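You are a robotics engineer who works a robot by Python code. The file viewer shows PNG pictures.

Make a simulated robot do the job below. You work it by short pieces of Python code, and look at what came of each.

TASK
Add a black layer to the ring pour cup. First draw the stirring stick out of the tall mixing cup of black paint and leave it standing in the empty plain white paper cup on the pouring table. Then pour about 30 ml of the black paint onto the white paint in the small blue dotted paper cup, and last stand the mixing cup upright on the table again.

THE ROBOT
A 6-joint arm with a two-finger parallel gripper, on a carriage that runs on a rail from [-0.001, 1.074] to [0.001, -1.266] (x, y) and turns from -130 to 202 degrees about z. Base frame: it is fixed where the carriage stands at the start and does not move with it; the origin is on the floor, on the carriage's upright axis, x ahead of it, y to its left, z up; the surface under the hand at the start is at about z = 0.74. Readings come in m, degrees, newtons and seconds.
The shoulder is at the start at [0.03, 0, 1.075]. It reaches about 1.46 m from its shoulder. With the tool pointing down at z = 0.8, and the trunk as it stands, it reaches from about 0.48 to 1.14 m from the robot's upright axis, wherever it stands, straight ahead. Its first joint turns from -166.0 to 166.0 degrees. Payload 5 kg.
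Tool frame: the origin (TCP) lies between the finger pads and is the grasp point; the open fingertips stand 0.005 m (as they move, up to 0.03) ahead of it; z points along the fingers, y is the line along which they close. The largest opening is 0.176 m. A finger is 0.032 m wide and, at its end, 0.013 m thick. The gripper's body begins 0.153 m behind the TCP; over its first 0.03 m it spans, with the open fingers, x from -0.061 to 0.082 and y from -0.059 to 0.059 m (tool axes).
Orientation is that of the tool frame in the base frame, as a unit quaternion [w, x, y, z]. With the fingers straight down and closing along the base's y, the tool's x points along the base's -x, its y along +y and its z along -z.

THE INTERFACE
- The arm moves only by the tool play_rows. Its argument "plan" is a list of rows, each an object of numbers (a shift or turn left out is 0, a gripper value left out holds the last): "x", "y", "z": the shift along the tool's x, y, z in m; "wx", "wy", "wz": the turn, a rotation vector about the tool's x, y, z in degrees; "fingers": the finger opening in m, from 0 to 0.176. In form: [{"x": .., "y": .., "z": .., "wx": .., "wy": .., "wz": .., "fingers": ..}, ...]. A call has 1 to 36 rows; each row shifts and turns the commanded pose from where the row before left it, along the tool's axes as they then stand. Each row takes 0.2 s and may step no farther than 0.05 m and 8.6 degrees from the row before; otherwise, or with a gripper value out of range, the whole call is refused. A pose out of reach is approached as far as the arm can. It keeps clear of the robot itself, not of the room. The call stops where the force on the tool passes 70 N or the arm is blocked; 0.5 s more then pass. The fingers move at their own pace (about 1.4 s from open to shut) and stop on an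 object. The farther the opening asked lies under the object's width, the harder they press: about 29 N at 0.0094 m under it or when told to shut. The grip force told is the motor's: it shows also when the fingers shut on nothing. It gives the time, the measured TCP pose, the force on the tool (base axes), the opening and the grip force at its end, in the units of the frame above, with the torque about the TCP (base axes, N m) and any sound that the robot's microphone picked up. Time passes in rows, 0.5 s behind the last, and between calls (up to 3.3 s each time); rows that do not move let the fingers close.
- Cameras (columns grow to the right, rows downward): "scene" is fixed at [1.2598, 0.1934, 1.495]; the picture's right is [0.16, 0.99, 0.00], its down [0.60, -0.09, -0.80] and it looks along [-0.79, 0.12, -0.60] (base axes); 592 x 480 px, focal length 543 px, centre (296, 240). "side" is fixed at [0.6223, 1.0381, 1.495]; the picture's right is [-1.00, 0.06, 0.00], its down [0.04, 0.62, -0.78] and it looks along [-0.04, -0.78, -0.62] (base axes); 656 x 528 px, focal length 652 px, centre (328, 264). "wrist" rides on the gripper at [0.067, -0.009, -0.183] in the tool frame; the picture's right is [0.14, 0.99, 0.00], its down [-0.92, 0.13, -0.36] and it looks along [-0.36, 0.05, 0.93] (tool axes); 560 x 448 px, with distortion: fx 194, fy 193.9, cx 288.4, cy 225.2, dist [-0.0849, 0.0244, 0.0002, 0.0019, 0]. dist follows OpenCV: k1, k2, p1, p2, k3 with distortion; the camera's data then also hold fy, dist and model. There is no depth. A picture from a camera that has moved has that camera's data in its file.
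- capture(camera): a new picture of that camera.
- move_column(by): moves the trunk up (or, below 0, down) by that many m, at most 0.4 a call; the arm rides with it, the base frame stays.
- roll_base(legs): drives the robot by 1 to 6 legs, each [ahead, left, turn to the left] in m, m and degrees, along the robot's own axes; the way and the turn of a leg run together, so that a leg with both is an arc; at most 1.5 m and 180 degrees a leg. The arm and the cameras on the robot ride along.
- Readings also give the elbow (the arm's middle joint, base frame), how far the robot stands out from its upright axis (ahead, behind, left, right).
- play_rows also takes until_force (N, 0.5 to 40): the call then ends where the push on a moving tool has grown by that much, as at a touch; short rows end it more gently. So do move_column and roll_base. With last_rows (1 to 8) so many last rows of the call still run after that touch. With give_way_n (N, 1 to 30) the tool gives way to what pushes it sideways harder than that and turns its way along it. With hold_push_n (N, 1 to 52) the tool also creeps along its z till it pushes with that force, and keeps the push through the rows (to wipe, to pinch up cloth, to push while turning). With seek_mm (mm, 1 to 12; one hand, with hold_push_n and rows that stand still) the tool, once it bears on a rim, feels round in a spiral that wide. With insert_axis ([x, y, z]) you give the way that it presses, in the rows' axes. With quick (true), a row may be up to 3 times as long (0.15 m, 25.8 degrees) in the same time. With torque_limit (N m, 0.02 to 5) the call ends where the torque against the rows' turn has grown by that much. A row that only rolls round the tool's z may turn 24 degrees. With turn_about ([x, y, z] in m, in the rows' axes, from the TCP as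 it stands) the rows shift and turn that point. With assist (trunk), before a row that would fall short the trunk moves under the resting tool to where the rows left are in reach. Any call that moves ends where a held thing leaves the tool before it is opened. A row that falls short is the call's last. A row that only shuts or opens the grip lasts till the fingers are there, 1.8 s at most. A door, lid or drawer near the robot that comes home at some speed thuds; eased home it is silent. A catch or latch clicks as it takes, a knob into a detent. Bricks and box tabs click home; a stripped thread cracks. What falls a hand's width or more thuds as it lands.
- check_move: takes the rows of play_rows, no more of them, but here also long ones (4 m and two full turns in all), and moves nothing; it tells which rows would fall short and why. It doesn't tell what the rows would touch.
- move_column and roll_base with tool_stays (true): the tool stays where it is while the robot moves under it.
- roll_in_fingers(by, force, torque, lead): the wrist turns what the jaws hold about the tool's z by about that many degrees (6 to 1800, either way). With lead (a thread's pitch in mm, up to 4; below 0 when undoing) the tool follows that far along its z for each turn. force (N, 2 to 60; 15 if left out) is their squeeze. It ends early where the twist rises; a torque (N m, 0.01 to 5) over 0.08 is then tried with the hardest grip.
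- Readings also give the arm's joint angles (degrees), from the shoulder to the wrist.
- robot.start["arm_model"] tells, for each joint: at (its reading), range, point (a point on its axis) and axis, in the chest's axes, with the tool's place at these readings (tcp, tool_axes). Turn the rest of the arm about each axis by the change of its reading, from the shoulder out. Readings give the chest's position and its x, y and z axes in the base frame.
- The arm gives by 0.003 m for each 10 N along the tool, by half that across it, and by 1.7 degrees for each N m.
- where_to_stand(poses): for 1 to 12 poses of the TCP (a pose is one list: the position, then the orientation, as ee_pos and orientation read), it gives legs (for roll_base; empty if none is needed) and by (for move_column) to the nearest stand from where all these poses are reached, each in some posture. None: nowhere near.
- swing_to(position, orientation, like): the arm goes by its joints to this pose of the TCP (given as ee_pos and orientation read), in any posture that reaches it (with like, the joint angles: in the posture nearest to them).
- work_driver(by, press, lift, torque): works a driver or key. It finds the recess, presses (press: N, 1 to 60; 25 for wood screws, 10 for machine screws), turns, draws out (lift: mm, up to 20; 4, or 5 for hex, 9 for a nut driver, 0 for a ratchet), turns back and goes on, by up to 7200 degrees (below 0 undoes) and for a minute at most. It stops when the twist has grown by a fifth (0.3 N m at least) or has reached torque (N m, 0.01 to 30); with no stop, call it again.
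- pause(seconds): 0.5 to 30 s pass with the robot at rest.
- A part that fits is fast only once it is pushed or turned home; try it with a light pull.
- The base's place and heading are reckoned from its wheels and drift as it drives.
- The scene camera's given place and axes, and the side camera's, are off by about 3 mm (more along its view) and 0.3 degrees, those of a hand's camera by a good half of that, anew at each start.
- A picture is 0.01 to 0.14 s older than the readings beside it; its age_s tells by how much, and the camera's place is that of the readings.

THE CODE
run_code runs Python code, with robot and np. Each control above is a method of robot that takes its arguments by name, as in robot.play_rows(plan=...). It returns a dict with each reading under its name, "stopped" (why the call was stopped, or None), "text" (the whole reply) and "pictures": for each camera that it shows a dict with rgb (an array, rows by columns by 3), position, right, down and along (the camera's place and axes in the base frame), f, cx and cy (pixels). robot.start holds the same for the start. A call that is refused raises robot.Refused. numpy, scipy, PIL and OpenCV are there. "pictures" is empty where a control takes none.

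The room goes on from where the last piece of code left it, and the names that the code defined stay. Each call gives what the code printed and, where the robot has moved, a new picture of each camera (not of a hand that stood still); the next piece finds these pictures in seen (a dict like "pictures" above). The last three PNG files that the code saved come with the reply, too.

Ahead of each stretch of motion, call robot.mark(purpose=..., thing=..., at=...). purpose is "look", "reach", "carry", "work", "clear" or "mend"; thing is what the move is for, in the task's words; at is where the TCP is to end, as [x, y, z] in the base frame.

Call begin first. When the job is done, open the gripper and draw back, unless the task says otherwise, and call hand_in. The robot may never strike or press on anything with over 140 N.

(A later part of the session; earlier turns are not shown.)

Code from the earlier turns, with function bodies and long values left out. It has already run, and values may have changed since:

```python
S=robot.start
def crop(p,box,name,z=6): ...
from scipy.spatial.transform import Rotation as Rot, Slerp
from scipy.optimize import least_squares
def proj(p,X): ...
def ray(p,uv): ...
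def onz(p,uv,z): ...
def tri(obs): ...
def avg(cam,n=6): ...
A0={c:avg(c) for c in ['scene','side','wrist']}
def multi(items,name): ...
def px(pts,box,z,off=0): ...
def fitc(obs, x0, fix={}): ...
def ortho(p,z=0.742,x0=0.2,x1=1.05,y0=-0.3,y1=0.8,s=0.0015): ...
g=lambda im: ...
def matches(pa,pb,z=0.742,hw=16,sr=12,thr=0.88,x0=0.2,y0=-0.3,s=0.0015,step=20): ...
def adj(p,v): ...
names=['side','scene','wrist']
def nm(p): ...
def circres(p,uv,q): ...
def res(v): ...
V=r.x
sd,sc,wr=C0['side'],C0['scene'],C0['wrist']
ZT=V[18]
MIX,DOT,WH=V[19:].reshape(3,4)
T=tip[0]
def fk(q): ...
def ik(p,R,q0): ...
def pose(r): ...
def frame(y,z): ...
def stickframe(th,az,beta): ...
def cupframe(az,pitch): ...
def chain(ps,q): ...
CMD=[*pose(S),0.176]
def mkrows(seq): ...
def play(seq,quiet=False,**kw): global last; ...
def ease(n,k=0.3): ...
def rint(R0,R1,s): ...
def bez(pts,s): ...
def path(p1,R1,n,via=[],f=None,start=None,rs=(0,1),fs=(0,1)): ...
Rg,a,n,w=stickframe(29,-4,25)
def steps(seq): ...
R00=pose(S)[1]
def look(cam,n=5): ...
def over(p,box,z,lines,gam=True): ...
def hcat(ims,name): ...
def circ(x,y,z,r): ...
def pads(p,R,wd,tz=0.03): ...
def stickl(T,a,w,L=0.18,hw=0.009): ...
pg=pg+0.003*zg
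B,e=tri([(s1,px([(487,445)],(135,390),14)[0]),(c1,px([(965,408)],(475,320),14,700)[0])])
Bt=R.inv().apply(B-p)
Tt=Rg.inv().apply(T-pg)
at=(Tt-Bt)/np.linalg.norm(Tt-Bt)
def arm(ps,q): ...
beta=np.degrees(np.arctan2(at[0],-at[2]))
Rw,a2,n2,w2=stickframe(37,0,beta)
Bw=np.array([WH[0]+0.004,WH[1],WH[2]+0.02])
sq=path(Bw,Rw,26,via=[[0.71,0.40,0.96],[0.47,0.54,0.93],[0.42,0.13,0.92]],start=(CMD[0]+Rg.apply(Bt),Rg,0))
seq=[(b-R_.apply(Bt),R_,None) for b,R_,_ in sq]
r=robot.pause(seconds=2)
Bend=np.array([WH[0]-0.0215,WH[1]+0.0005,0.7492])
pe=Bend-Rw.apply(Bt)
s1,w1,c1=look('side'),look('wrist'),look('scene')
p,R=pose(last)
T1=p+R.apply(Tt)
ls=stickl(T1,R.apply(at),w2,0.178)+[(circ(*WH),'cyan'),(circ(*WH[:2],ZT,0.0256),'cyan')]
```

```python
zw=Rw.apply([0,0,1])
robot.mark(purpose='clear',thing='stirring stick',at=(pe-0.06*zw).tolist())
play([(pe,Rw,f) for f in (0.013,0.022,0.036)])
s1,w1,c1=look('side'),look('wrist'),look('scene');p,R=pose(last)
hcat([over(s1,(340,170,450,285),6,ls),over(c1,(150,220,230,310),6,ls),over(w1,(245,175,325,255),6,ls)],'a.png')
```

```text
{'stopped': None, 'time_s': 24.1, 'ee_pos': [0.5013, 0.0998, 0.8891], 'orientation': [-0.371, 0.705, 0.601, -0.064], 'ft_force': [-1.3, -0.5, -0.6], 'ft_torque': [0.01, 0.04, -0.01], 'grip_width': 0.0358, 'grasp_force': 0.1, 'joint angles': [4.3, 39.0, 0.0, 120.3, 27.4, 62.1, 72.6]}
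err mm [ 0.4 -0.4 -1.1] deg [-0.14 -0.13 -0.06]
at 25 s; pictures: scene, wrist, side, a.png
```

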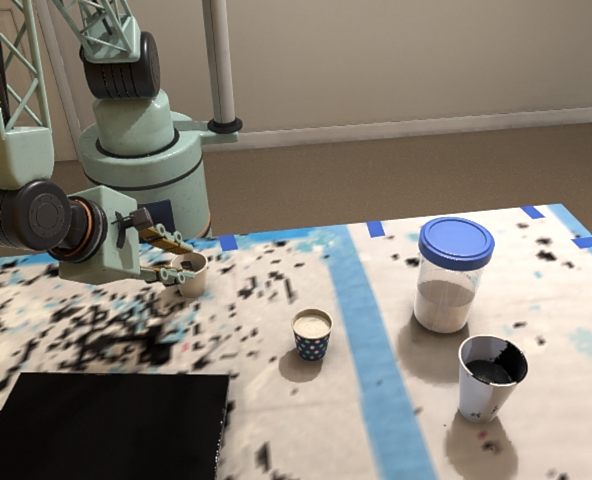

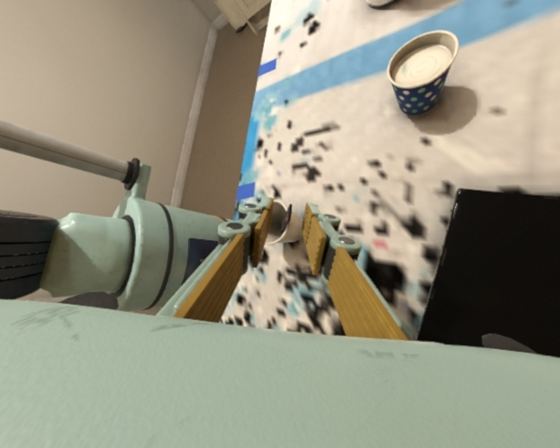

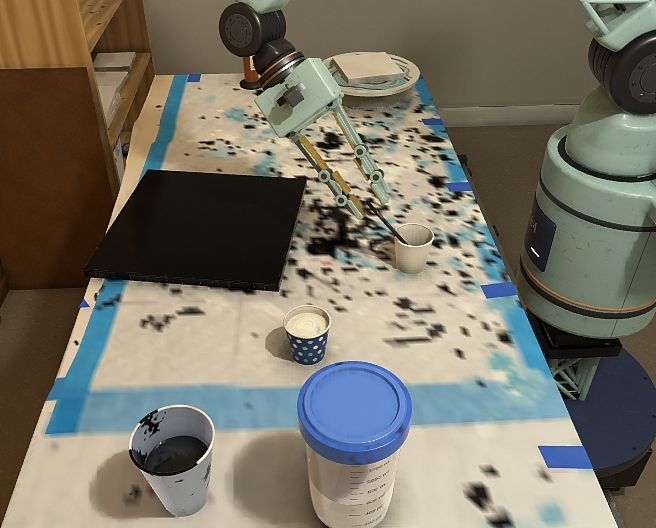

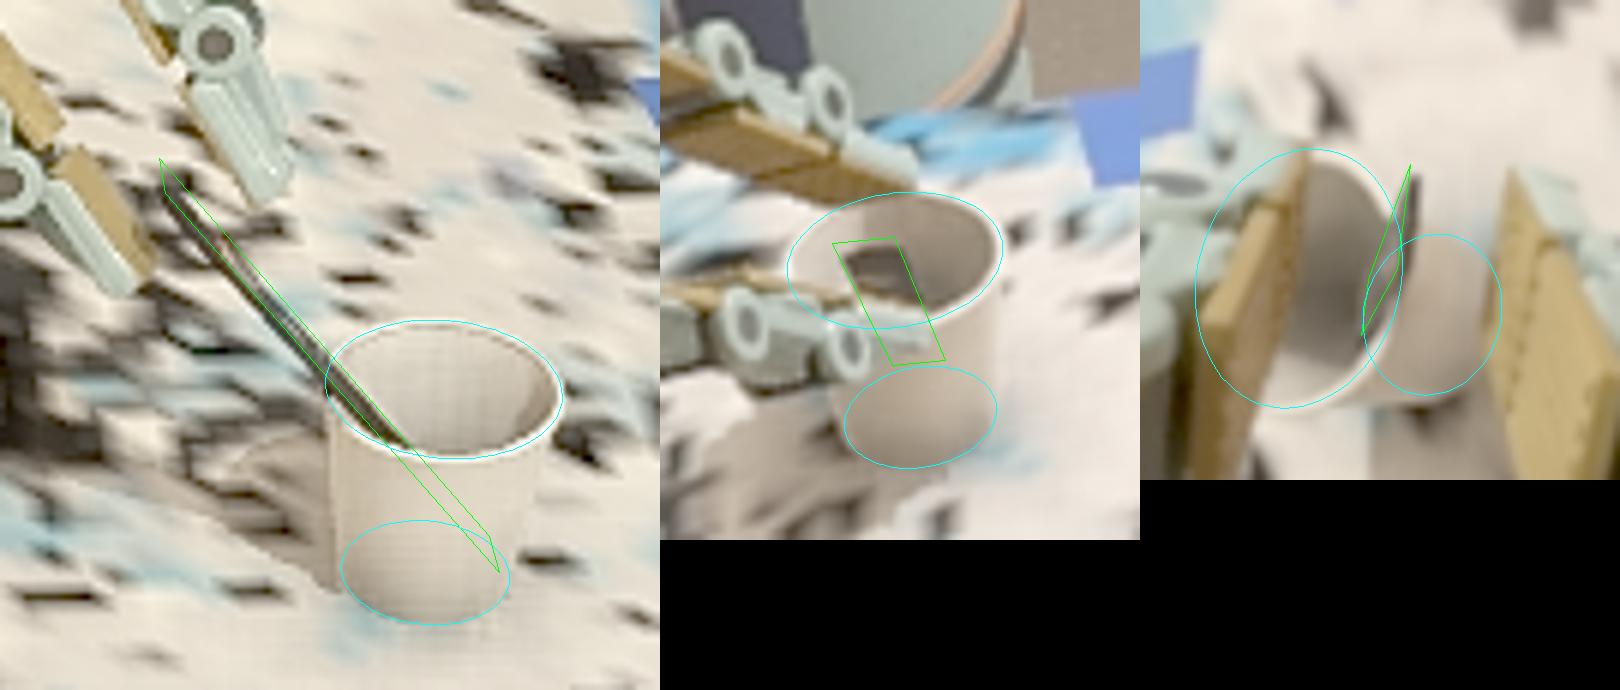

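```python
def ontool(cam,uv,p,R,x):
    o=R.inv().apply(cam['position']-p);d=R.inv().apply(ray(cam,uv));return (o+d*((x-o[0])/d[:,:1])).round(4)
print(ontool(sc,px([(628,908),(672,908),(602,742),(645,742),(590,1046),(638,1040),(575,915)],(0,40),4),*pose(S),-0.017))
print(ontool(s1,np.array([(325.5,176),(341,199),(360,154),(376,176)],float),p,R,0.017))
# liquid model
hh=np.arange(0.005,0.1225,0.0005)+0.00025;HL=0.1225
rin=lambda h:0.0265+(0.0455-0.0265)*h/HL
V0=(np.pi*rin(hh[hh<0.0760])**2).sum()*0.0005
def vcap(t):
    t=np.radians(t);u=rin(HL)+(hh-HL)/np.tan(t);r=rin(hh);c=np.clip(u/r,-1,1);return (r*r*(np.arccos(c)-c*np.sqrt(1-c*c))).sum()*0.0005
print('V0',V0*1e6,[(t,round(vcap(t)*1e6)) for t in range(40,62,2)])
def box(x,y,z,n=7): return np.array(np.meshgrid(np.linspace(*x,n),np.linspace(*y,n),np.linspace(*z,n))).reshape(3,-1).T
def hand(wd):
    t=np.linspace(0,6.283,24);o=[]
    for s in(1,-1):
        k=lambda y,z,r:np.array([[x,y+r*np.cos(u),z+r*np.sin(u)] for x in np.linspace(-.019,.019,5) for u in t])
        o+=[np.vstack([box((-.016,.016),(wd/2,wd/2+.014),(-.016,.026)),k(wd/2+.015,-.016,.012),k(wd/2+.02,-.062,.013),box((-.016,.016),(wd/2,wd/2+.025),(-.153,-.016),12)])*[1,s,1]]
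    return np.vstack(o+[box((-.061,.082),(-.059,.059),(-.25,-.153)),box((.06,.105),(-.025,.015),(-.21,-.17)),box((-.06,.06),(-.06,.06),(-.39,-.25))])
def plan(hg,pitch,cz,az,lipd,liph,t):
    Rc=cupframe(az,pitch);f=np.array([np.cos(np.radians(az)),np.sin(np.radians(az)),0]);d=np.array([-f[1],f[0],0])
    Q=Rot.from_rotvec(-np.radians(t)*f);lip=np.array([DOT[0],DOT[1],DOT[2]+liph])-lipd*d
    base=lip-Q.apply(0.0478*d+[0,0,0.1214]);return base+Q.apply(np.array([0,0,hg])-cz*Rc.apply([0,0,1])),Q*Rc,base,Q
cupc=np.vstack([circ(0,0,h,0.0284+(0.0475-0.0284)*h/0.1214) for h in np.linspace(0,0.1225,60)])
def ddot(X):
    r=np.linalg.norm(X[:,:2]-DOT[:2],axis=1);return np.hypot(np.maximum(r-0.0365,0),np.maximum(X[:,2]-DOT[2]-0.0015,0)).min()
for hg,pitch in[(0.048,18),(0.048,22),(0.055,18)]:
  for t,lh in[(40,0.036),(46,0.031),(52,0.027),(58,0.025),(63,0.025)]:
    p_,R_,b,Q=plan(hg,pitch,0.010,98,0.008,lh,t);H=p_+R_.apply(hand(0.076));Cc=b+Q.apply(cupc)
    print(hg,pitch,t,'hand-dot %.4f cup-dot %.4f minz hand %.3f cup %.3f stick %.3f'%(ddot(H),ddot(Cc),H[:,2].min(),Cc[:,2].min(),np.linalg.norm(H-[0.503,0.111,0.888],axis=1).min()),ik(p_,R_,[-3,56,0,134,121,81,-66])[0].round(0))
```

```text
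[[-0.017   0.1041 -0.0424]
 [-0.017   0.1145 -0.041 ]
 [-0.017   0.106  -0.0924]
 [-0.017   0.1156 -0.0912]
 [-0.017   0.0876  0.0017]
 [-0.017   0.0998  0.0014]
 [-0.017   0.0913 -0.0419]]
[[ 0.017   0.0358 -0.0675]
 [ 0.017   0.0359 -0.0207]
 [ 0.017  -0.0344 -0.0654]
 [ 0.017  -0.0363 -0.0205]]
V0 241.95475977303514 [(40, 292), (42, 280), (44, 267), (46, 254), (48, 240), (50, 226), (52, 211), (54, 195), (56, 178), (58, 160), (60, 142)]
0.048 18 40 hand-dot 0.0000 cup-dot 0.0077 minz hand 0.772 cup 0.767 stick 0.087 [ -0.  59.   0. 118.  93.  76. -38.]
0.048 18 46 hand-dot 0.0000 cup-dot 0.0081 minz hand 0.771 cup 0.772 stick 0.081 [ -0.  59.   0. 118.  95.  77. -45.]
0.048 18 52 hand-dot 0.0026 cup-dot 0.0088 minz hand 0.773 cup 0.779 stick 0.077 [  0.  60.   0. 119.  96.  79. -52.]
0.048 18 58 hand-dot 0.0066 cup-dot 0.0108 minz hand 0.777 cup 0.788 stick 0.075 [  0.  60.   0. 120.  97.  81. -59.]
0.048 18 63 hand-dot 0.0097 cup-dot 0.0138 minz hand 0.783 cup 0.798 stick 0.074 [  0.  60.   0. 120.  98.  82. -64.]
0.048 22 40 hand-dot 0.0000 cup-dot 0.0077 minz hand 0.772 cup 0.767 stick 0.080 [ -1.  57.   0. 120.  96.  73. -40.]
0.048 22 46 hand-dot 0.0000 cup-dot 0.0081 minz hand 0.773 cup 0.772 stick 0.070 [ -1.  58.   0. 121.  98.  75. -47.]
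0.048 22 52 hand-dot 0.0011 cup-dot 0.0088 minz hand 0.774 cup 0.779 stick 0.062 [ -0.  58.   0. 122. 100.  77. -54.]
0.048 22 58 hand-dot 0.0051 cup-dot 0.0108 minz hand 0.778 cup 0.788 stick 0.058 [ -0.  58.   0. 123. 101.  79. -61.]
0.048 22 63 hand-dot 0.0081 cup-dot 0.0138 minz hand 0.784 cup 0.798 stick 0.056 [ -0.  59.   0. 123. 102.  81. -67.]
0.055 18 40 hand-dot 0.0000 cup-dot 0.0077 minz hand 0.777 cup 0.767 stick 0.084 [ -0.  58.   0. 119.  93.  76. -38.]
0.055 18 46 hand-dot 0.0000 cup-dot 0.0081 minz hand 0.776 cup 0.772 stick 0.076 [  0.  59.   0. 119.  95.  77. -45.]
0.055 18 52 hand-dot 0.0000 cup-dot 0.0088 minz hand 0.777 cup 0.779 stick 0.071 [  0.  59.   0. 120.  96.  79. -52.]
0.055 18 58 hand-dot 0.0011 cup-dot 0.0108 minz hand 0.781 cup 0.788 stick 0.069 [  0.  59.   0. 121.  97.  81. -59.]
0.055 18 63 hand-dot 0.0039 cup-dot 0.0138 minz hand 0.786 cup 0.798 stick 0.068 [  0.  59.   0. 121.  98.  82. -65.]
at 25 s; pictures: none, as the robot has not moved
```

```python
def hand(wd):
    t=np.linspace(0,6.283,24);o=[]
    for s in(1,-1):
        k=lambda y,z,r:np.array([[x,y+r*np.cos(u),z+r*np.sin(u)] for x in np.linspace(-.018,.018,5) for u in t])
        o+=[np.vstack([box((-.016,.016),(wd/2,wd/2+.014),(-.02,.025)),box((-.007,.007),(wd/2,wd/2+.02),(-.02,.01)),k(wd/2+.0175,-.02,.011),k(wd/2+.018,-.068,.012),box((-.016,.016),(wd/2,wd/2+.022),(-.153,-.02),12)])*[1,s,1]]
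    return np.vstack(o+[box((-.061,.082),(-.059,.059),(-.25,-.153)),box((.06,.105),(-.025,.015),(-.21,-.17)),box((-.06,.06),(-.06,.06),(-.39,-.25))])
for hg,pitch,cz in[(0.04,18,0.012),(0.044,18,0.012),(0.048,18,0.012),(0.044,15,0.012)]:
  wd=2*(0.0284+0.157*(hg+0.017))
  for t in[35,42,47,53]:
    for lh in np.arange(0.02,0.07,0.001):
        p_,R_,b,Q=plan(hg,pitch,cz,98,0.010,lh,t);H=p_+R_.apply(hand(wd));Cc=b+Q.apply(cupc)
        if min(ddot(H),ddot(Cc))>0.007:break
    print(hg,pitch,t,'lip h %.3f hand-dot %.4f cup-dot %.4f minz hand %.3f cup %.3f'%(lh,ddot(H),ddot(Cc),H[:,2].min(),Cc[:,2].min()),H[H[:,2].argmin()].round(3))
  Rc=cupframe(90,pitch);H=np.array([*MIX[:2],ZT+hg])+Rc.apply(hand(0.11)-[0,0,cz]);print('  at grasp',H[:,2].min().round(3),H[H[:,1]<0.42][:,2].min().round(3),ddot(H).round(3))
print('canvas',tri([(sd,np.array([279,283.])),(sc,np.array([229,375.5]))]))
```

```text
0.04 18 35 lip h 0.069 hand-dot 0.0063 cup-dot 0.0281 minz hand 0.796 cup 0.792 [0.675 0.337 0.796]
0.04 18 42 lip h 0.061 hand-dot 0.0077 cup-dot 0.0298 minz hand 0.794 cup 0.795 [0.673 0.296 0.794]
0.04 18 47 lip h 0.028 hand-dot 0.0078 cup-dot 0.0074 minz hand 0.765 cup 0.771 [0.679 0.297 0.765]
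0.04 18 53 lip h 0.024 hand-dot 0.0123 cup-dot 0.0078 minz hand 0.767 cup 0.778 [0.687 0.298 0.767]
  at grasp 0.763 0.775 0.069
0.044 18 35 lip h 0.069 hand-dot 0.0068 cup-dot 0.0281 minz hand 0.799 cup 0.792 [0.672 0.337 0.799]
0.044 18 42 lip h 0.059 hand-dot 0.0073 cup-dot 0.0283 minz hand 0.794 cup 0.793 [0.67  0.295 0.794]
0.044 18 47 lip h 0.055 hand-dot 0.0071 cup-dot 0.0298 minz hand 0.794 cup 0.798 [0.676 0.296 0.794]
0.044 18 53 lip h 0.024 hand-dot 0.0092 cup-dot 0.0078 minz hand 0.769 cup 0.778 [0.683 0.297 0.769]
  at grasp 0.767 0.779 0.069
0.048 18 35 lip h 0.069 hand-dot 0.0062 cup-dot 0.0281 minz hand 0.802 cup 0.792 [0.67  0.336 0.802]
0.048 18 42 lip h 0.061 hand-dot 0.0073 cup-dot 0.0298 minz hand 0.799 cup 0.795 [0.667 0.295 0.799]
0.048 18 47 lip h 0.055 hand-dot 0.0077 cup-dot 0.0298 minz hand 0.797 cup 0.798 [0.673 0.296 0.797]
0.048 18 53 lip h 0.049 hand-dot 0.0072 cup-dot 0.0298 minz hand 0.796 cup 0.803 [0.68  0.297 0.796]
  at grasp 0.771 0.783 0.069
0.044 15 35 lip h 0.069 hand-dot 0.0068 cup-dot 0.0281 minz hand 0.797 cup 0.792 [0.69  0.155 0.797]
0.044 15 42 lip h 0.060 hand-dot 0.0078 cup-dot 0.0291 minz hand 0.794 cup 0.794 [0.671 0.296 0.794]
0.044 15 47 lip h 0.054 hand-dot 0.0072 cup-dot 0.0290 minz hand 0.792 cup 0.797 [0.677 0.297 0.792]
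0.044 15 53 lip h 0.024 hand-dot 0.0105 cup-dot 0.0078 minz hand 0.768 cup 0.778 [0.685 0.298 0.768]
  at grasp 0.767 0.77 0.069
canvas (array([0.65835551, 0.169608  , 0.75944686]), [array([-0.61,  0.79]), array([-0.6 , -0.83])])
at 25 s; pictures: none, as the robot has not moved
```

```python
HG,PITCH,CZ=0.044,18,0.013
def dcone(X,c,r0,r1):
    r=np.linalg.norm(X[:,:2]-c[:2],axis=1);z=X[:,2];zt=c[2]+0.0015
    A=np.array([r0,ZT]);Bv=np.array([r1,zt])-A;Pq=np.c_[r,z]-A;s=np.clip(Pq@Bv/(Bv@Bv),0,1);d=np.linalg.norm(Pq-s[:,None]*Bv,axis=1)
    d=np.where((z>zt)&(r<r1),z-zt,d);ins=(z<=zt)&(r<r0+(r1-r0)*(z-ZT)/(zt-ZT));return np.where(ins,-d,d).min()
ddot=lambda X:dcone(X,DOT,0.026,0.0365)
dmix=lambda X:dcone(X,MIX,0.0284,0.048)
djar=lambda X:dcone(X,[0.567,0.578,0.935],0.058,0.064)
stk=np.linspace([0.395,0.111,0.747],[0.504,0.111,0.888],40)
dstk=lambda X:np.linalg.norm(X[:,None]-stk,axis=2).min()
def audit(seq,every=2,held=None):
    q=last['joint angles'];f=CMD[2]
    for i,(p_,R_,f_) in enumerate(seq):
        f=f if f_ is None else f_;H=p_+R_.apply(hand(f) if held is None else np.vstack([hand(f),held]));q,e=ik(p_,R_,q)
        if i%every==0 or i==len(seq)-1: print(i,p_.round(3),'f %.3f stick %.3f dot %.3f mix %.3f jar %.3f minz %.3f'%(f,dstk(H),ddot(H),dmix(H),djar(H),H[:,2].min()),q.round(0))
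Rc=cupframe(88,PITCH);zc=Rc.apply([0,0,1]);pc=np.array([*MIX[:2],ZT+HG])-CZ*zc
prec=pc-0.075*zc
seq=path(prec,Rc,28,via=[pe-0.13*zw,[0.74,0.16,0.99],prec-0.13*zc],f=0.112,rs=(0.1,0.9),fs=(0.25,0.8));print(steps(seq));audit(seq)
print(robot.check_move(plan=mkrows(seq))['text'])
```

```text
(np.float64(0.035), np.float64(3.73))
0 [0.502 0.099 0.891] f 0.036 stick 0.014 dot 0.187 mix 0.446 jar 0.394 minz 0.849 [  4.  39.   0. 120.  27.  62.  73.]
2 [0.509 0.095 0.9  ] f 0.036 stick 0.015 dot 0.191 mix 0.451 jar 0.398 minz 0.857 [  5.  38.   0. 119.  27.  64.  73.]
4 [0.525 0.088 0.915] f 0.036 stick 0.024 dot 0.196 mix 0.458 jar 0.402 minz 0.873 [  5.  38.   0. 117.  26.  66.  75.]
6 [0.553 0.088 0.933] f 0.036 stick 0.044 dot 0.197 mix 0.447 jar 0.401 minz 0.891 [  6.  37.   0. 114.  28.  69.  73.]
8 [0.592 0.101 0.948] f 0.036 stick 0.069 dot 0.190 mix 0.419 jar 0.387 minz 0.906 [  7.  38.   0. 112.  33.  70.  68.]
10 [0.635 0.13  0.952] f 0.049 stick 0.101 dot 0.176 mix 0.376 jar 0.360 minz 0.909 [  7.  39.   0. 109.  40.  70.  63.]
12 [0.674 0.171 0.944] f 0.064 stick 0.141 dot 0.157 mix 0.323 jar 0.322 minz 0.901 [  5.  41.   0. 108.  48.  69.  57.]
14 [0.708 0.222 0.927] f 0.078 stick 0.171 dot 0.119 mix 0.265 jar 0.276 minz 0.886 [  3.  44.   0. 108.  58.  67.  49.]
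16 [0.735 0.28  0.903] f 0.092 stick 0.192 dot 0.081 mix 0.206 jar 0.228 minz 0.865 [  0.  47.   0. 108.  69.  66.  40.]
18 [0.755 0.341 0.874] f 0.106 stick 0.201 dot 0.062 mix 0.147 jar 0.179 minz 0.841 [ -3.  52.   0. 108.  80.  66.  30.]
20 [0.766 0.398 0.847] f 0.112 stick 0.199 dot 0.054 mix 0.097 jar 0.137 minz 0.820 [ -7.  56.   0. 108.  90.  68.  20.]
22 [0.771 0.439 0.828] f 0.112 stick 0.196 dot 0.053 mix 0.065 jar 0.112 minz 0.805 [-10.  59.   0. 107.  96.  70.  15.]
24 [0.773 0.465 0.818] f 0.112 stick 0.197 dot 0.053 mix 0.046 jar 0.099 minz 0.795 [-11.  60.   0. 106.  98.  69.  15.]
26 [0.773 0.478 0.813] f 0.112 stick 0.197 dot 0.053 mix 0.038 jar 0.094 minz 0.790 [-12.  60.   0. 105.  99.  69.  15.]
27 [0.774 0.479 0.813] f 0.112 stick 0.197 dot 0.053 mix 0.037 jar 0.093 minz 0.790 [-13.  60.   0. 105.  99.  69.  15.]
every row is in reach
at 25 s; pictures: scene, wrist, side
```

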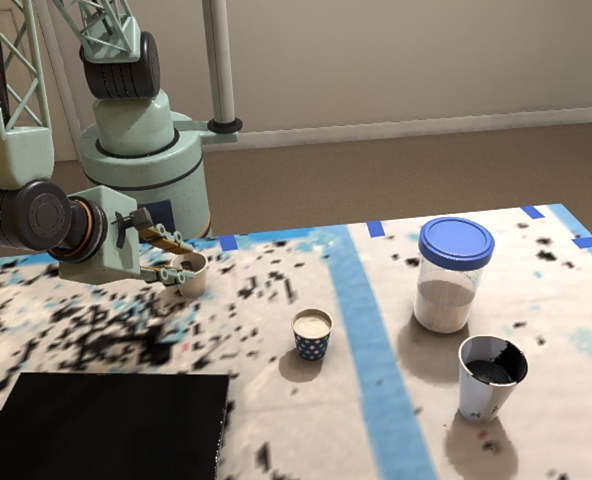

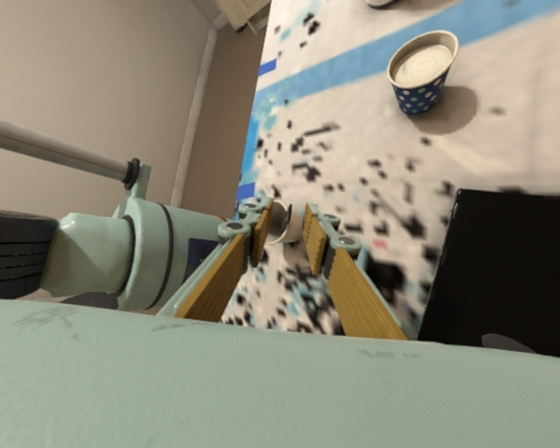

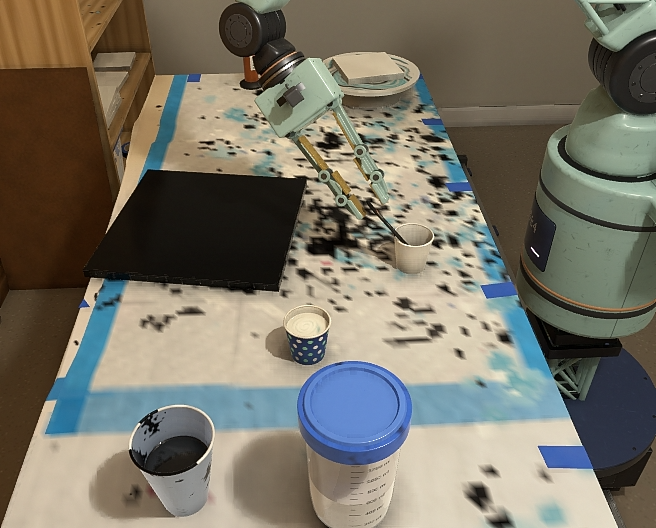

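```python
wdot=w1
robot.mark(purpose='reach',thing='mixing cup',at=pc.tolist())
play(seq)
s1,w1,c1=look('side'),look('wrist'),look('scene');p,R=pose(last)
ls=pads(p,R,0.112,0.02)+[(circ(*MIX),'cyan'),(circ(*MIX[:2],ZT,0.0284),'cyan')]
hcat([over(w1,(210,110,370,270),6,ls),over(s1,(100,380,260,528),4,ls)],'a.png')
ld=[(circ(*DOT),'cyan'),(circ(*DOT[:2],ZT,0.025),'cyan'),(circ(*DOT[:2],0.7992,0.0314),'red')]
hcat([over(wdot,(378,22,468,122),8,ld,False),over(s1,(340,170,450,285),6,[])],'b.png')
```

```text
{'stopped': None, 'time_s': 30.8, 'ee_pos': [0.774, 0.4784, 0.8114], 'orientation': [-0.408, 0.582, 0.564, 0.421], 'ft_force': [0.6, -0.2, 0.2], 'ft_torque': [0.05, -0.03, -0.03], 'grip_width': 0.1116, 'grasp_force': 0.1, 'joint angles': [-12.4, 60.2, 0.0, 104.7, 98.8, 68.8, 15.8]}
err mm [ 0.5 -0.7 -1.5] deg [-0.24  0.01  0.2 ]
at 31 s; pictures: scene, wrist, side, a.png, b.png
```

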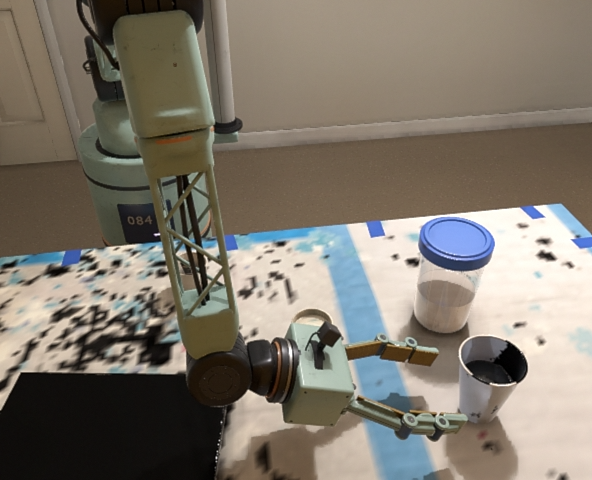

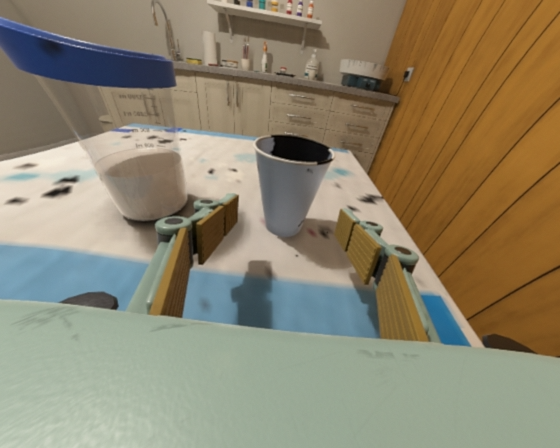

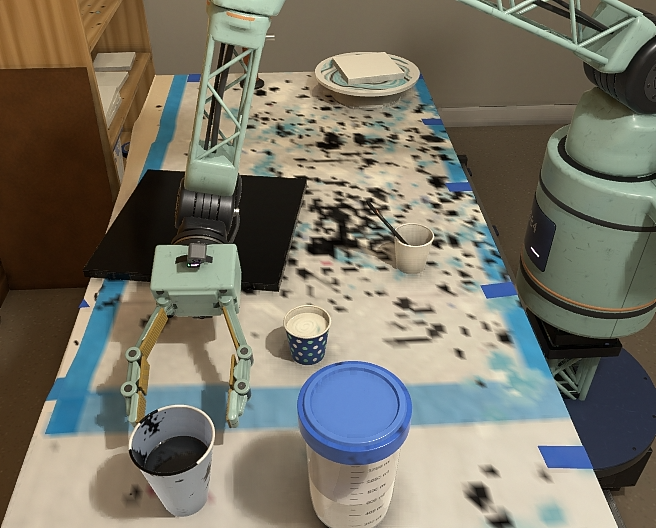

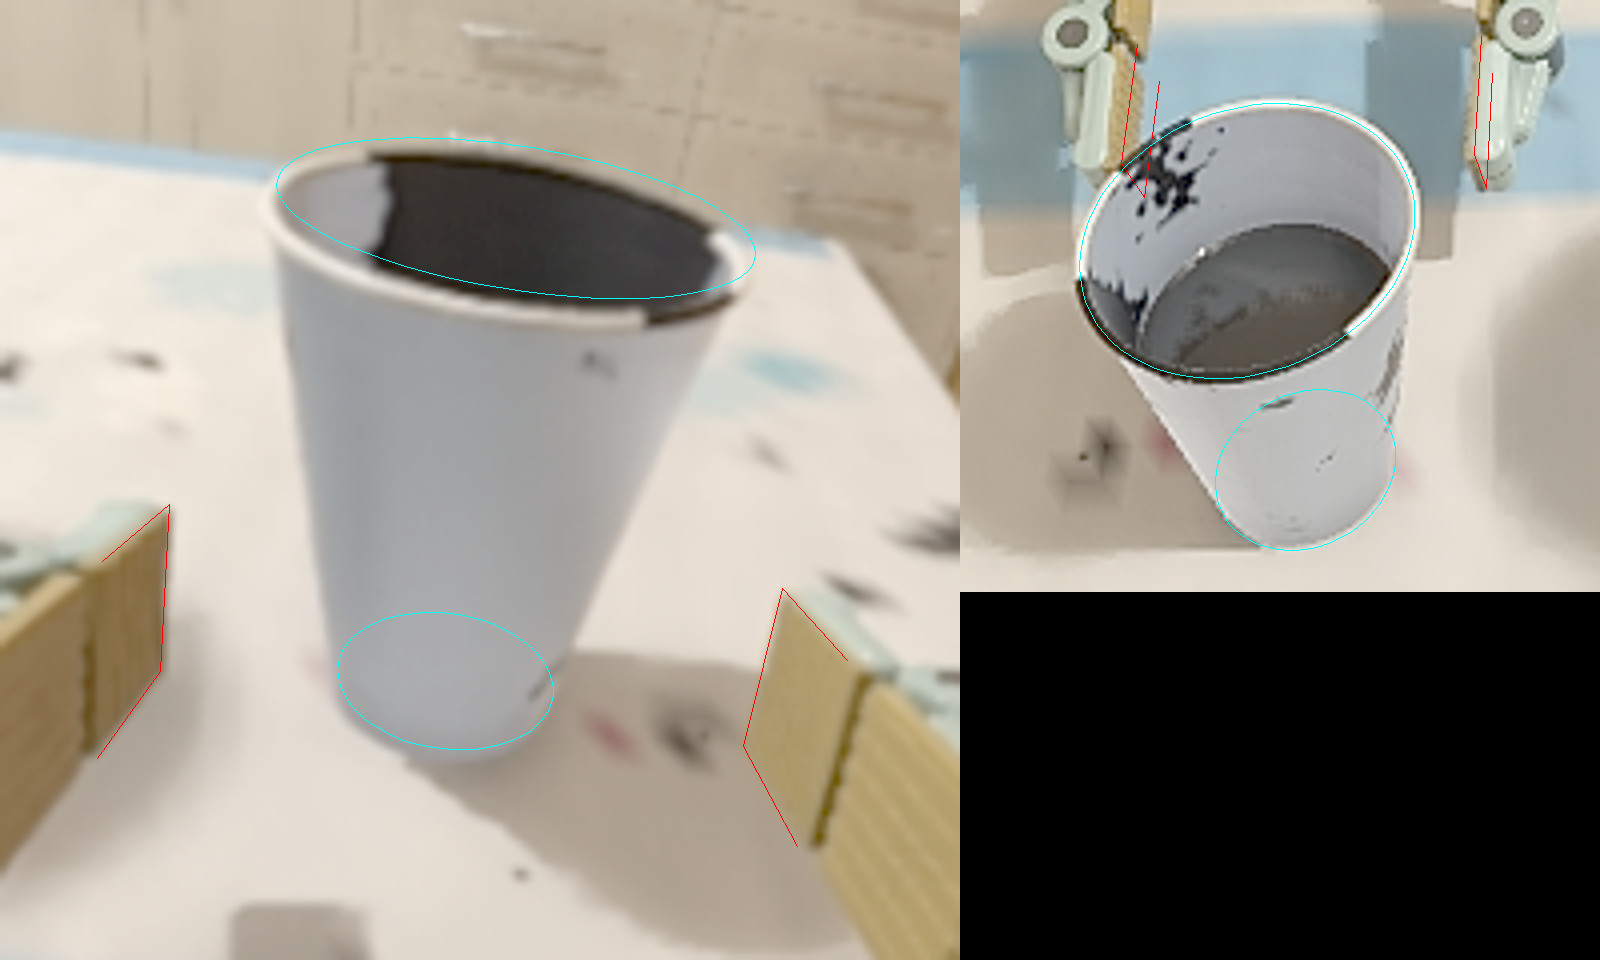

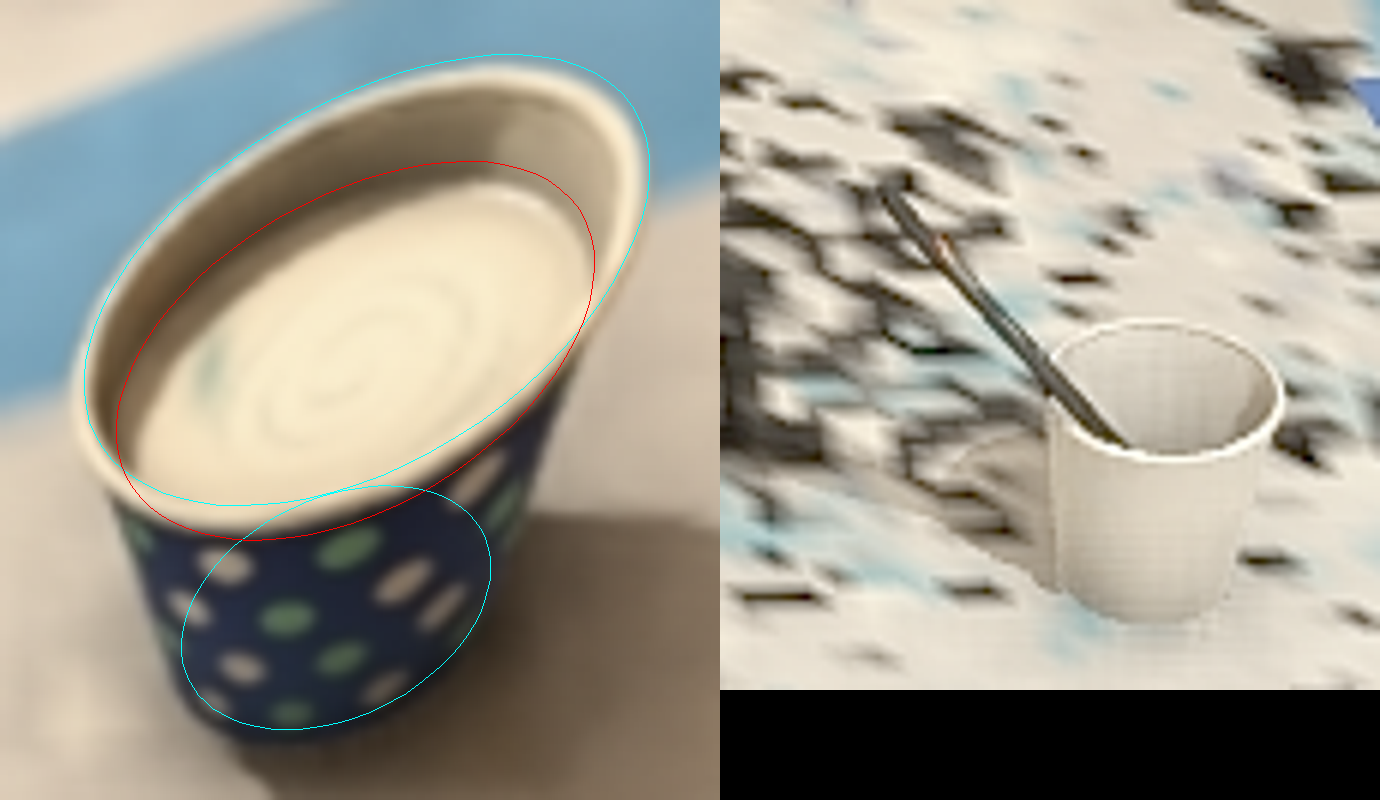

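```python
def unadj(p,Rt):
    D=Rt*R00.inv();v=V[12:18];return adj(p,-np.r_[D.apply(v[:3]),D.apply(v[3:])]),D
W1,D1=unadj(w1,Rc);W2,D2=unadj(wdot,Rw)
u1=px([(268,200),(300,165),(370,150),(480,148),(600,172),(700,218),(748,270),(715,305),(640,322),(540,318),(420,296),(320,260)],(210,110),6)
u1f=px([(345,722),(390,750),(450,764),(510,752),(545,722)],(210,110),6)
u2=px([(83,390),(105,300),(180,210),(300,125),(420,80),(510,72),(590,100),(633,170),(615,280),(540,390),(430,470),(320,510),(220,522),(130,490)],(378,22),8)
u2f=px([(178,690),(220,732),(280,745),(360,730),(430,685)],(378,22),8)
M2=[(W1,D1,matches(A0['side'],W1,0.74,thr=0.85)),(W2,D2,matches(A0['side'],W2,0.74,thr=0.85))];print([len(m[2]) for m in M2])
def res2(v):
    o=list(res(v[:31]));wa=lambda W,D:adj(W,np.r_[D.apply(v[12:15]),D.apply(v[15:18])]);z=v[18];cs=adj(A0['side'],v[:6])
    o+=list(circres(wa(W1,D1),u1,v[19:23])/0.8)+list(circres(wa(W2,D2),u2,v[23:27])/0.4)
    o+=list(circres(wa(W1,D1),u1f,np.r_[v[19:21],z,v[31]])/0.6)+list(circres(wa(W2,D2),u2f,np.r_[v[23:25],z,v[32]])/0.6)
    for W,D,m in M2:
        if m:o+=list((onz(cs,[x[0] for x in m],z)-onz(wa(W,D),[x[1] for x in m],z))[:,:2].ravel()/0.0015)
    return np.array(o)
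r=least_squares(res2,np.r_[V,0.0284,0.025],loss='soft_l1',x_scale=0.001);V=r.x[:31]
print(V[:18].reshape(3,6).round(4),V[18],V[19:].reshape(3,4).round(4),r.x[31:],np.sqrt(np.mean(r.fun**2)))
C0={n:adj(A0[n],V[6*i:6*i+6]) for i,n in enumerate(names)};sd,sc,wr=C0['side'],C0['scene'],C0['wrist'];ZT=V[18];MIX,DOT,WH=V[19:].reshape(3,4)
wdot=adj(W2,np.r_[D2.apply(V[12:15]),D2.apply(V[15:18])])
lv=[(sd,px([(140,228),(180,182),(240,150),(300,142),(370,152),(425,182),(452,225)],(270,295),8)),(wdot,px([(132,460),(160,380),(215,315),(300,245),(400,197),(480,181),(545,195),(585,250)],(378,22),8))]
for o in (lv[:1],lv[1:],lv): print('dot lvl',fitc(o,[*DOT[:2],.795,.033],{0:DOT[0],1:DOT[1]}))
print('mix lvl',fitc([(sd,px([(420,337),(480,303),(540,286),(600,285),(670,302),(720,335),(750,370)],(100,395),7)),(sc,px([(940,305),(990,275),(1060,268),(1130,272),(1280,345),(1330,400)],(455,330),9,840)),(sd,px([(1138,335),(1160,290),(1230,235),(1300,224),(1370,250)],(100,380),4,960))],[*MIX[:2],.82,.04],{0:MIX[0],1:MIX[1]}))
```

```text
[1, 85]
[[-0.0006  0.002  -0.0026  0.0017 -0.0014 -0.0027]
 [-0.0018  0.0001 -0.0025 -0.0043 -0.0027 -0.    ]
 [-0.0001  0.0011 -0.001  -0.0018  0.0038  0.0012]] 0.7389058711610471 [[0.7755 0.5636 0.8603 0.048 ]
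 [0.6107 0.3215 0.8085 0.0353]
 [0.4134 0.1114 0.8089 0.0349]] [0.0291439  0.02576197] 0.9768061313028733
dot lvl (array([0.6107, 0.3215, 0.7975, 0.0306]), np.float64(0.27))
dot lvl (array([0.6107, 0.3215, 0.7952, 0.0309]), np.float64(2.21))
dot lvl (array([0.6107, 0.3215, 0.7959, 0.0307]), np.float64(1.67))
mix lvl (array([0.7755, 0.5636, 0.8143, 0.0385]), np.float64(0.38))
at 31 s; pictures: none, as the robot has not moved
```

```python
pc=np.array([*MIX[:2],ZT+HG])-CZ*zc
robot.mark(purpose='reach',thing='mixing cup',at=pc.tolist())
seq=path(pc,Rc,9,f=0.094,fs=(0.5,1))+[(pc,Rc,f) for f in(0.083,0.077,0.072,0.072)]
play(seq)
s1,w1,c1=look('side'),look('wrist'),look('scene');p,R=pose(last)
ls=pads(p,R,last['grip_width'],0.024)+[(circ(*MIX),'cyan'),(circ(*MIX[:2],ZT,0.029),'cyan')]
hcat([over(w1,(215,75,375,250),5,ls),over(s1,(100,380,260,528),5,ls)],'a.png')
```

```text
{'stopped': None, 'time_s': 34.6, 'ee_pos': [0.775, 0.5514, 0.7855], 'orientation': [-0.409, 0.581, 0.562, 0.424], 'ft_force': [-1.1, 0.8, -0.5], 'ft_torque': [-0.02, 0.01, -0.03], 'grip_width': 0.0724, 'grasp_force': 1.7, 'joint angles': [-17.7, 63.0, 0.0, 101.2, 104.1, 67.4, 16.0]}
err mm [-0.1  0.2 -1.4] deg [ 0.17 -0.08  0.04]
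at 35 s; pictures: scene, wrist, side, a.png
```

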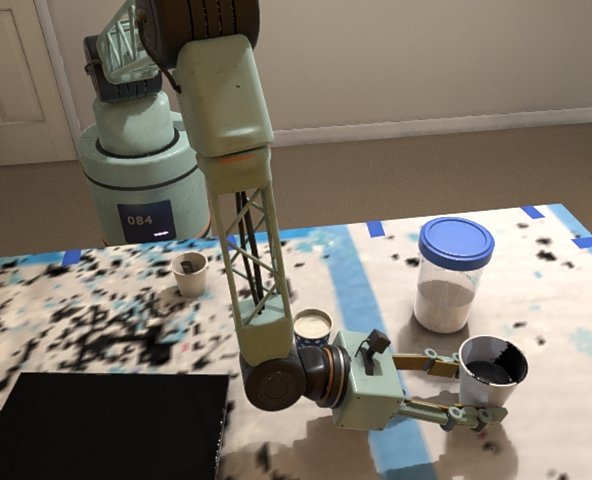

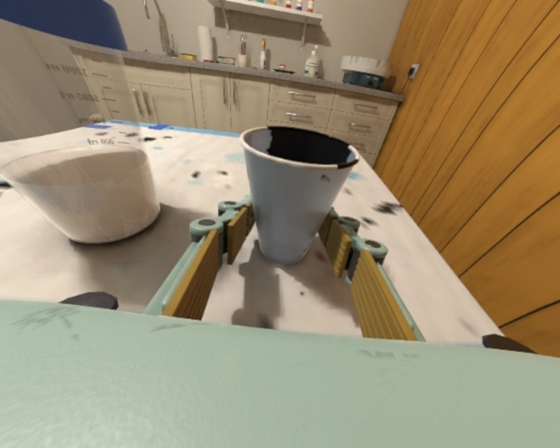

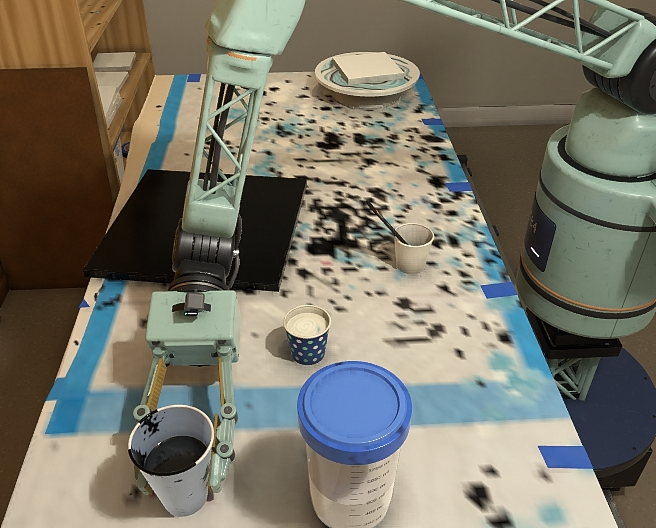

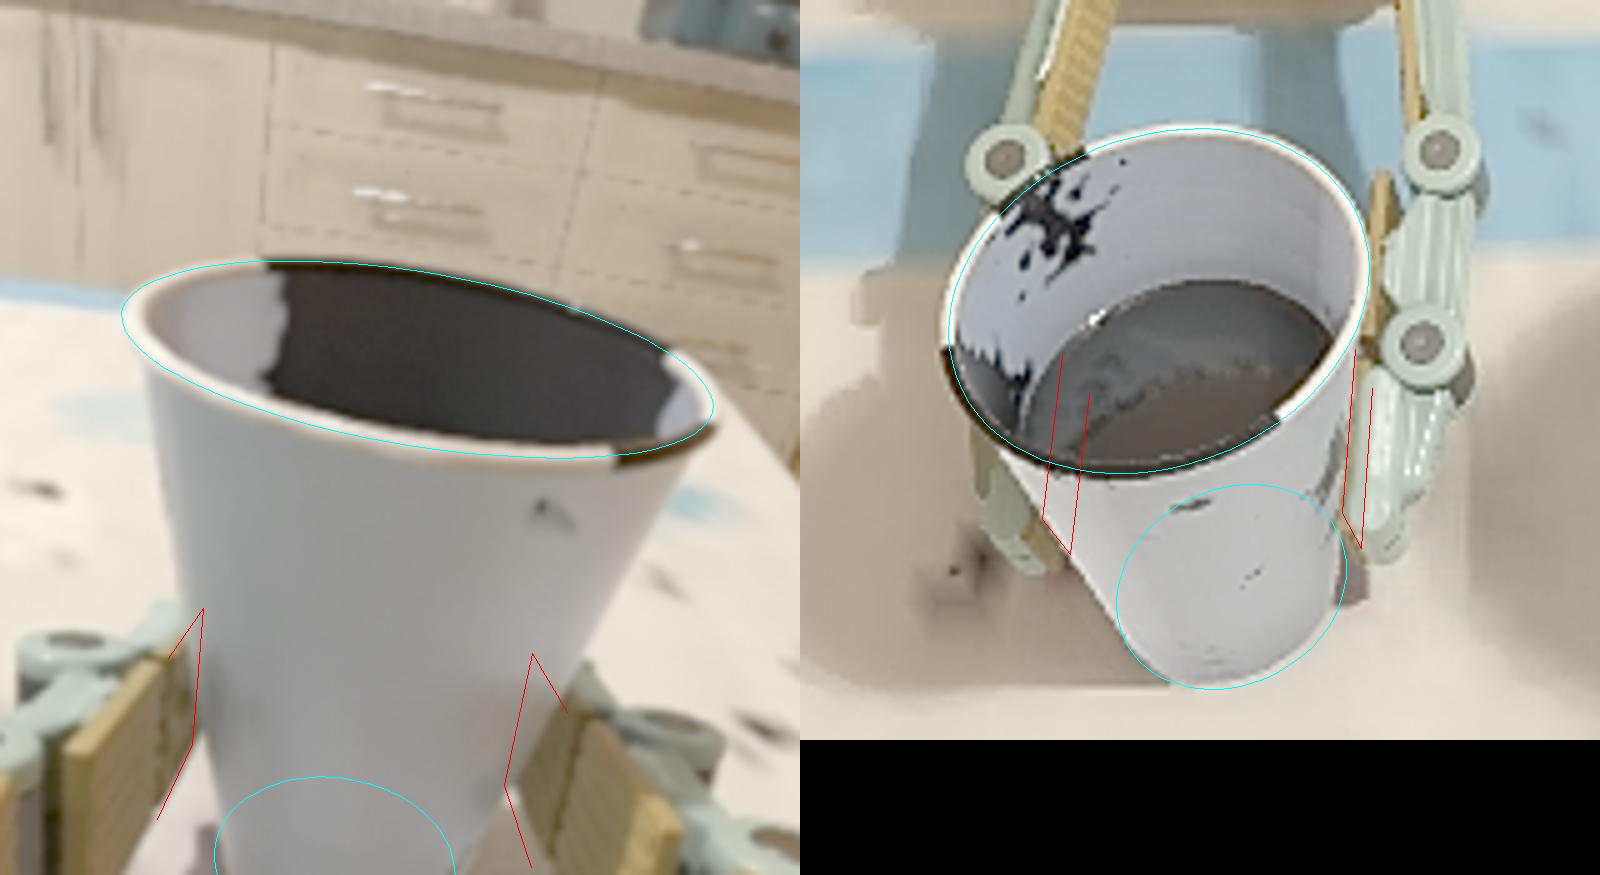

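```python
wg0=w1
play([(pc,Rc,0.0675),(pc,Rc,0.0675)])
s1,w1,c1=look('side'),look('wrist'),look('scene');p,R=pose(last)
hcat([over(w1,(215,100,375,275),5,ls),over(s1,(100,380,260,528),5,ls)],'a.png')
print(last['text'])
```

```text
{'stopped': None, 'time_s': 35.4, 'ee_pos': [0.775, 0.5514, 0.7856], 'orientation': [-0.408, 0.581, 0.562, 0.423], 'ft_force': [-0.2, -0.8, 0.0], 'ft_torque': [0.02, 0.0, 0.0], 'grip_width': 0.0706, 'grasp_force': 9.0, 'joint angles': [-17.7, 63.0, 0.0, 101.2, 104.0, 67.4, 16.0]}
err mm [-0.1  0.2 -1.3] deg [ 0.04 -0.08  0.04]
time_s: 35.4
ee_pos: [0.775, 0.5514, 0.7856]
orientation: [-0.408, 0.581, 0.562, 0.423]
ft_force: [-0.2, -0.8, 0.0]
mean force: [-0.13, -0.08, 0.53]
ft_torque: [0.02, 0.0, 0.0]
grip_width: 0.0706
grasp_force: 9.0
joint angles: [-17.7, 63.0, 0.0, 101.2, 104.0, 67.4, 16.0]
elbow: [0.6005, 0.1799, 1.3294]
joints allow a turn about the tool's z of: [150.0, -180.0]
trunk travel left (down, up): [-0.042, 0.308]
robot x, y, heading: [0.0001, -0.0011, 0.2]
stands out: [0.839, 0.247, 1.304, 1.496]
chest position: [0.0003, 0.0001, 1.0743]
chest axes: [[1.0, 0.0, 0.0], [0.0, 1.0, 0.0], [0.0, 0.0, 1.0]]
at 36 s; pictures: scene, wrist, side, a.png
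```

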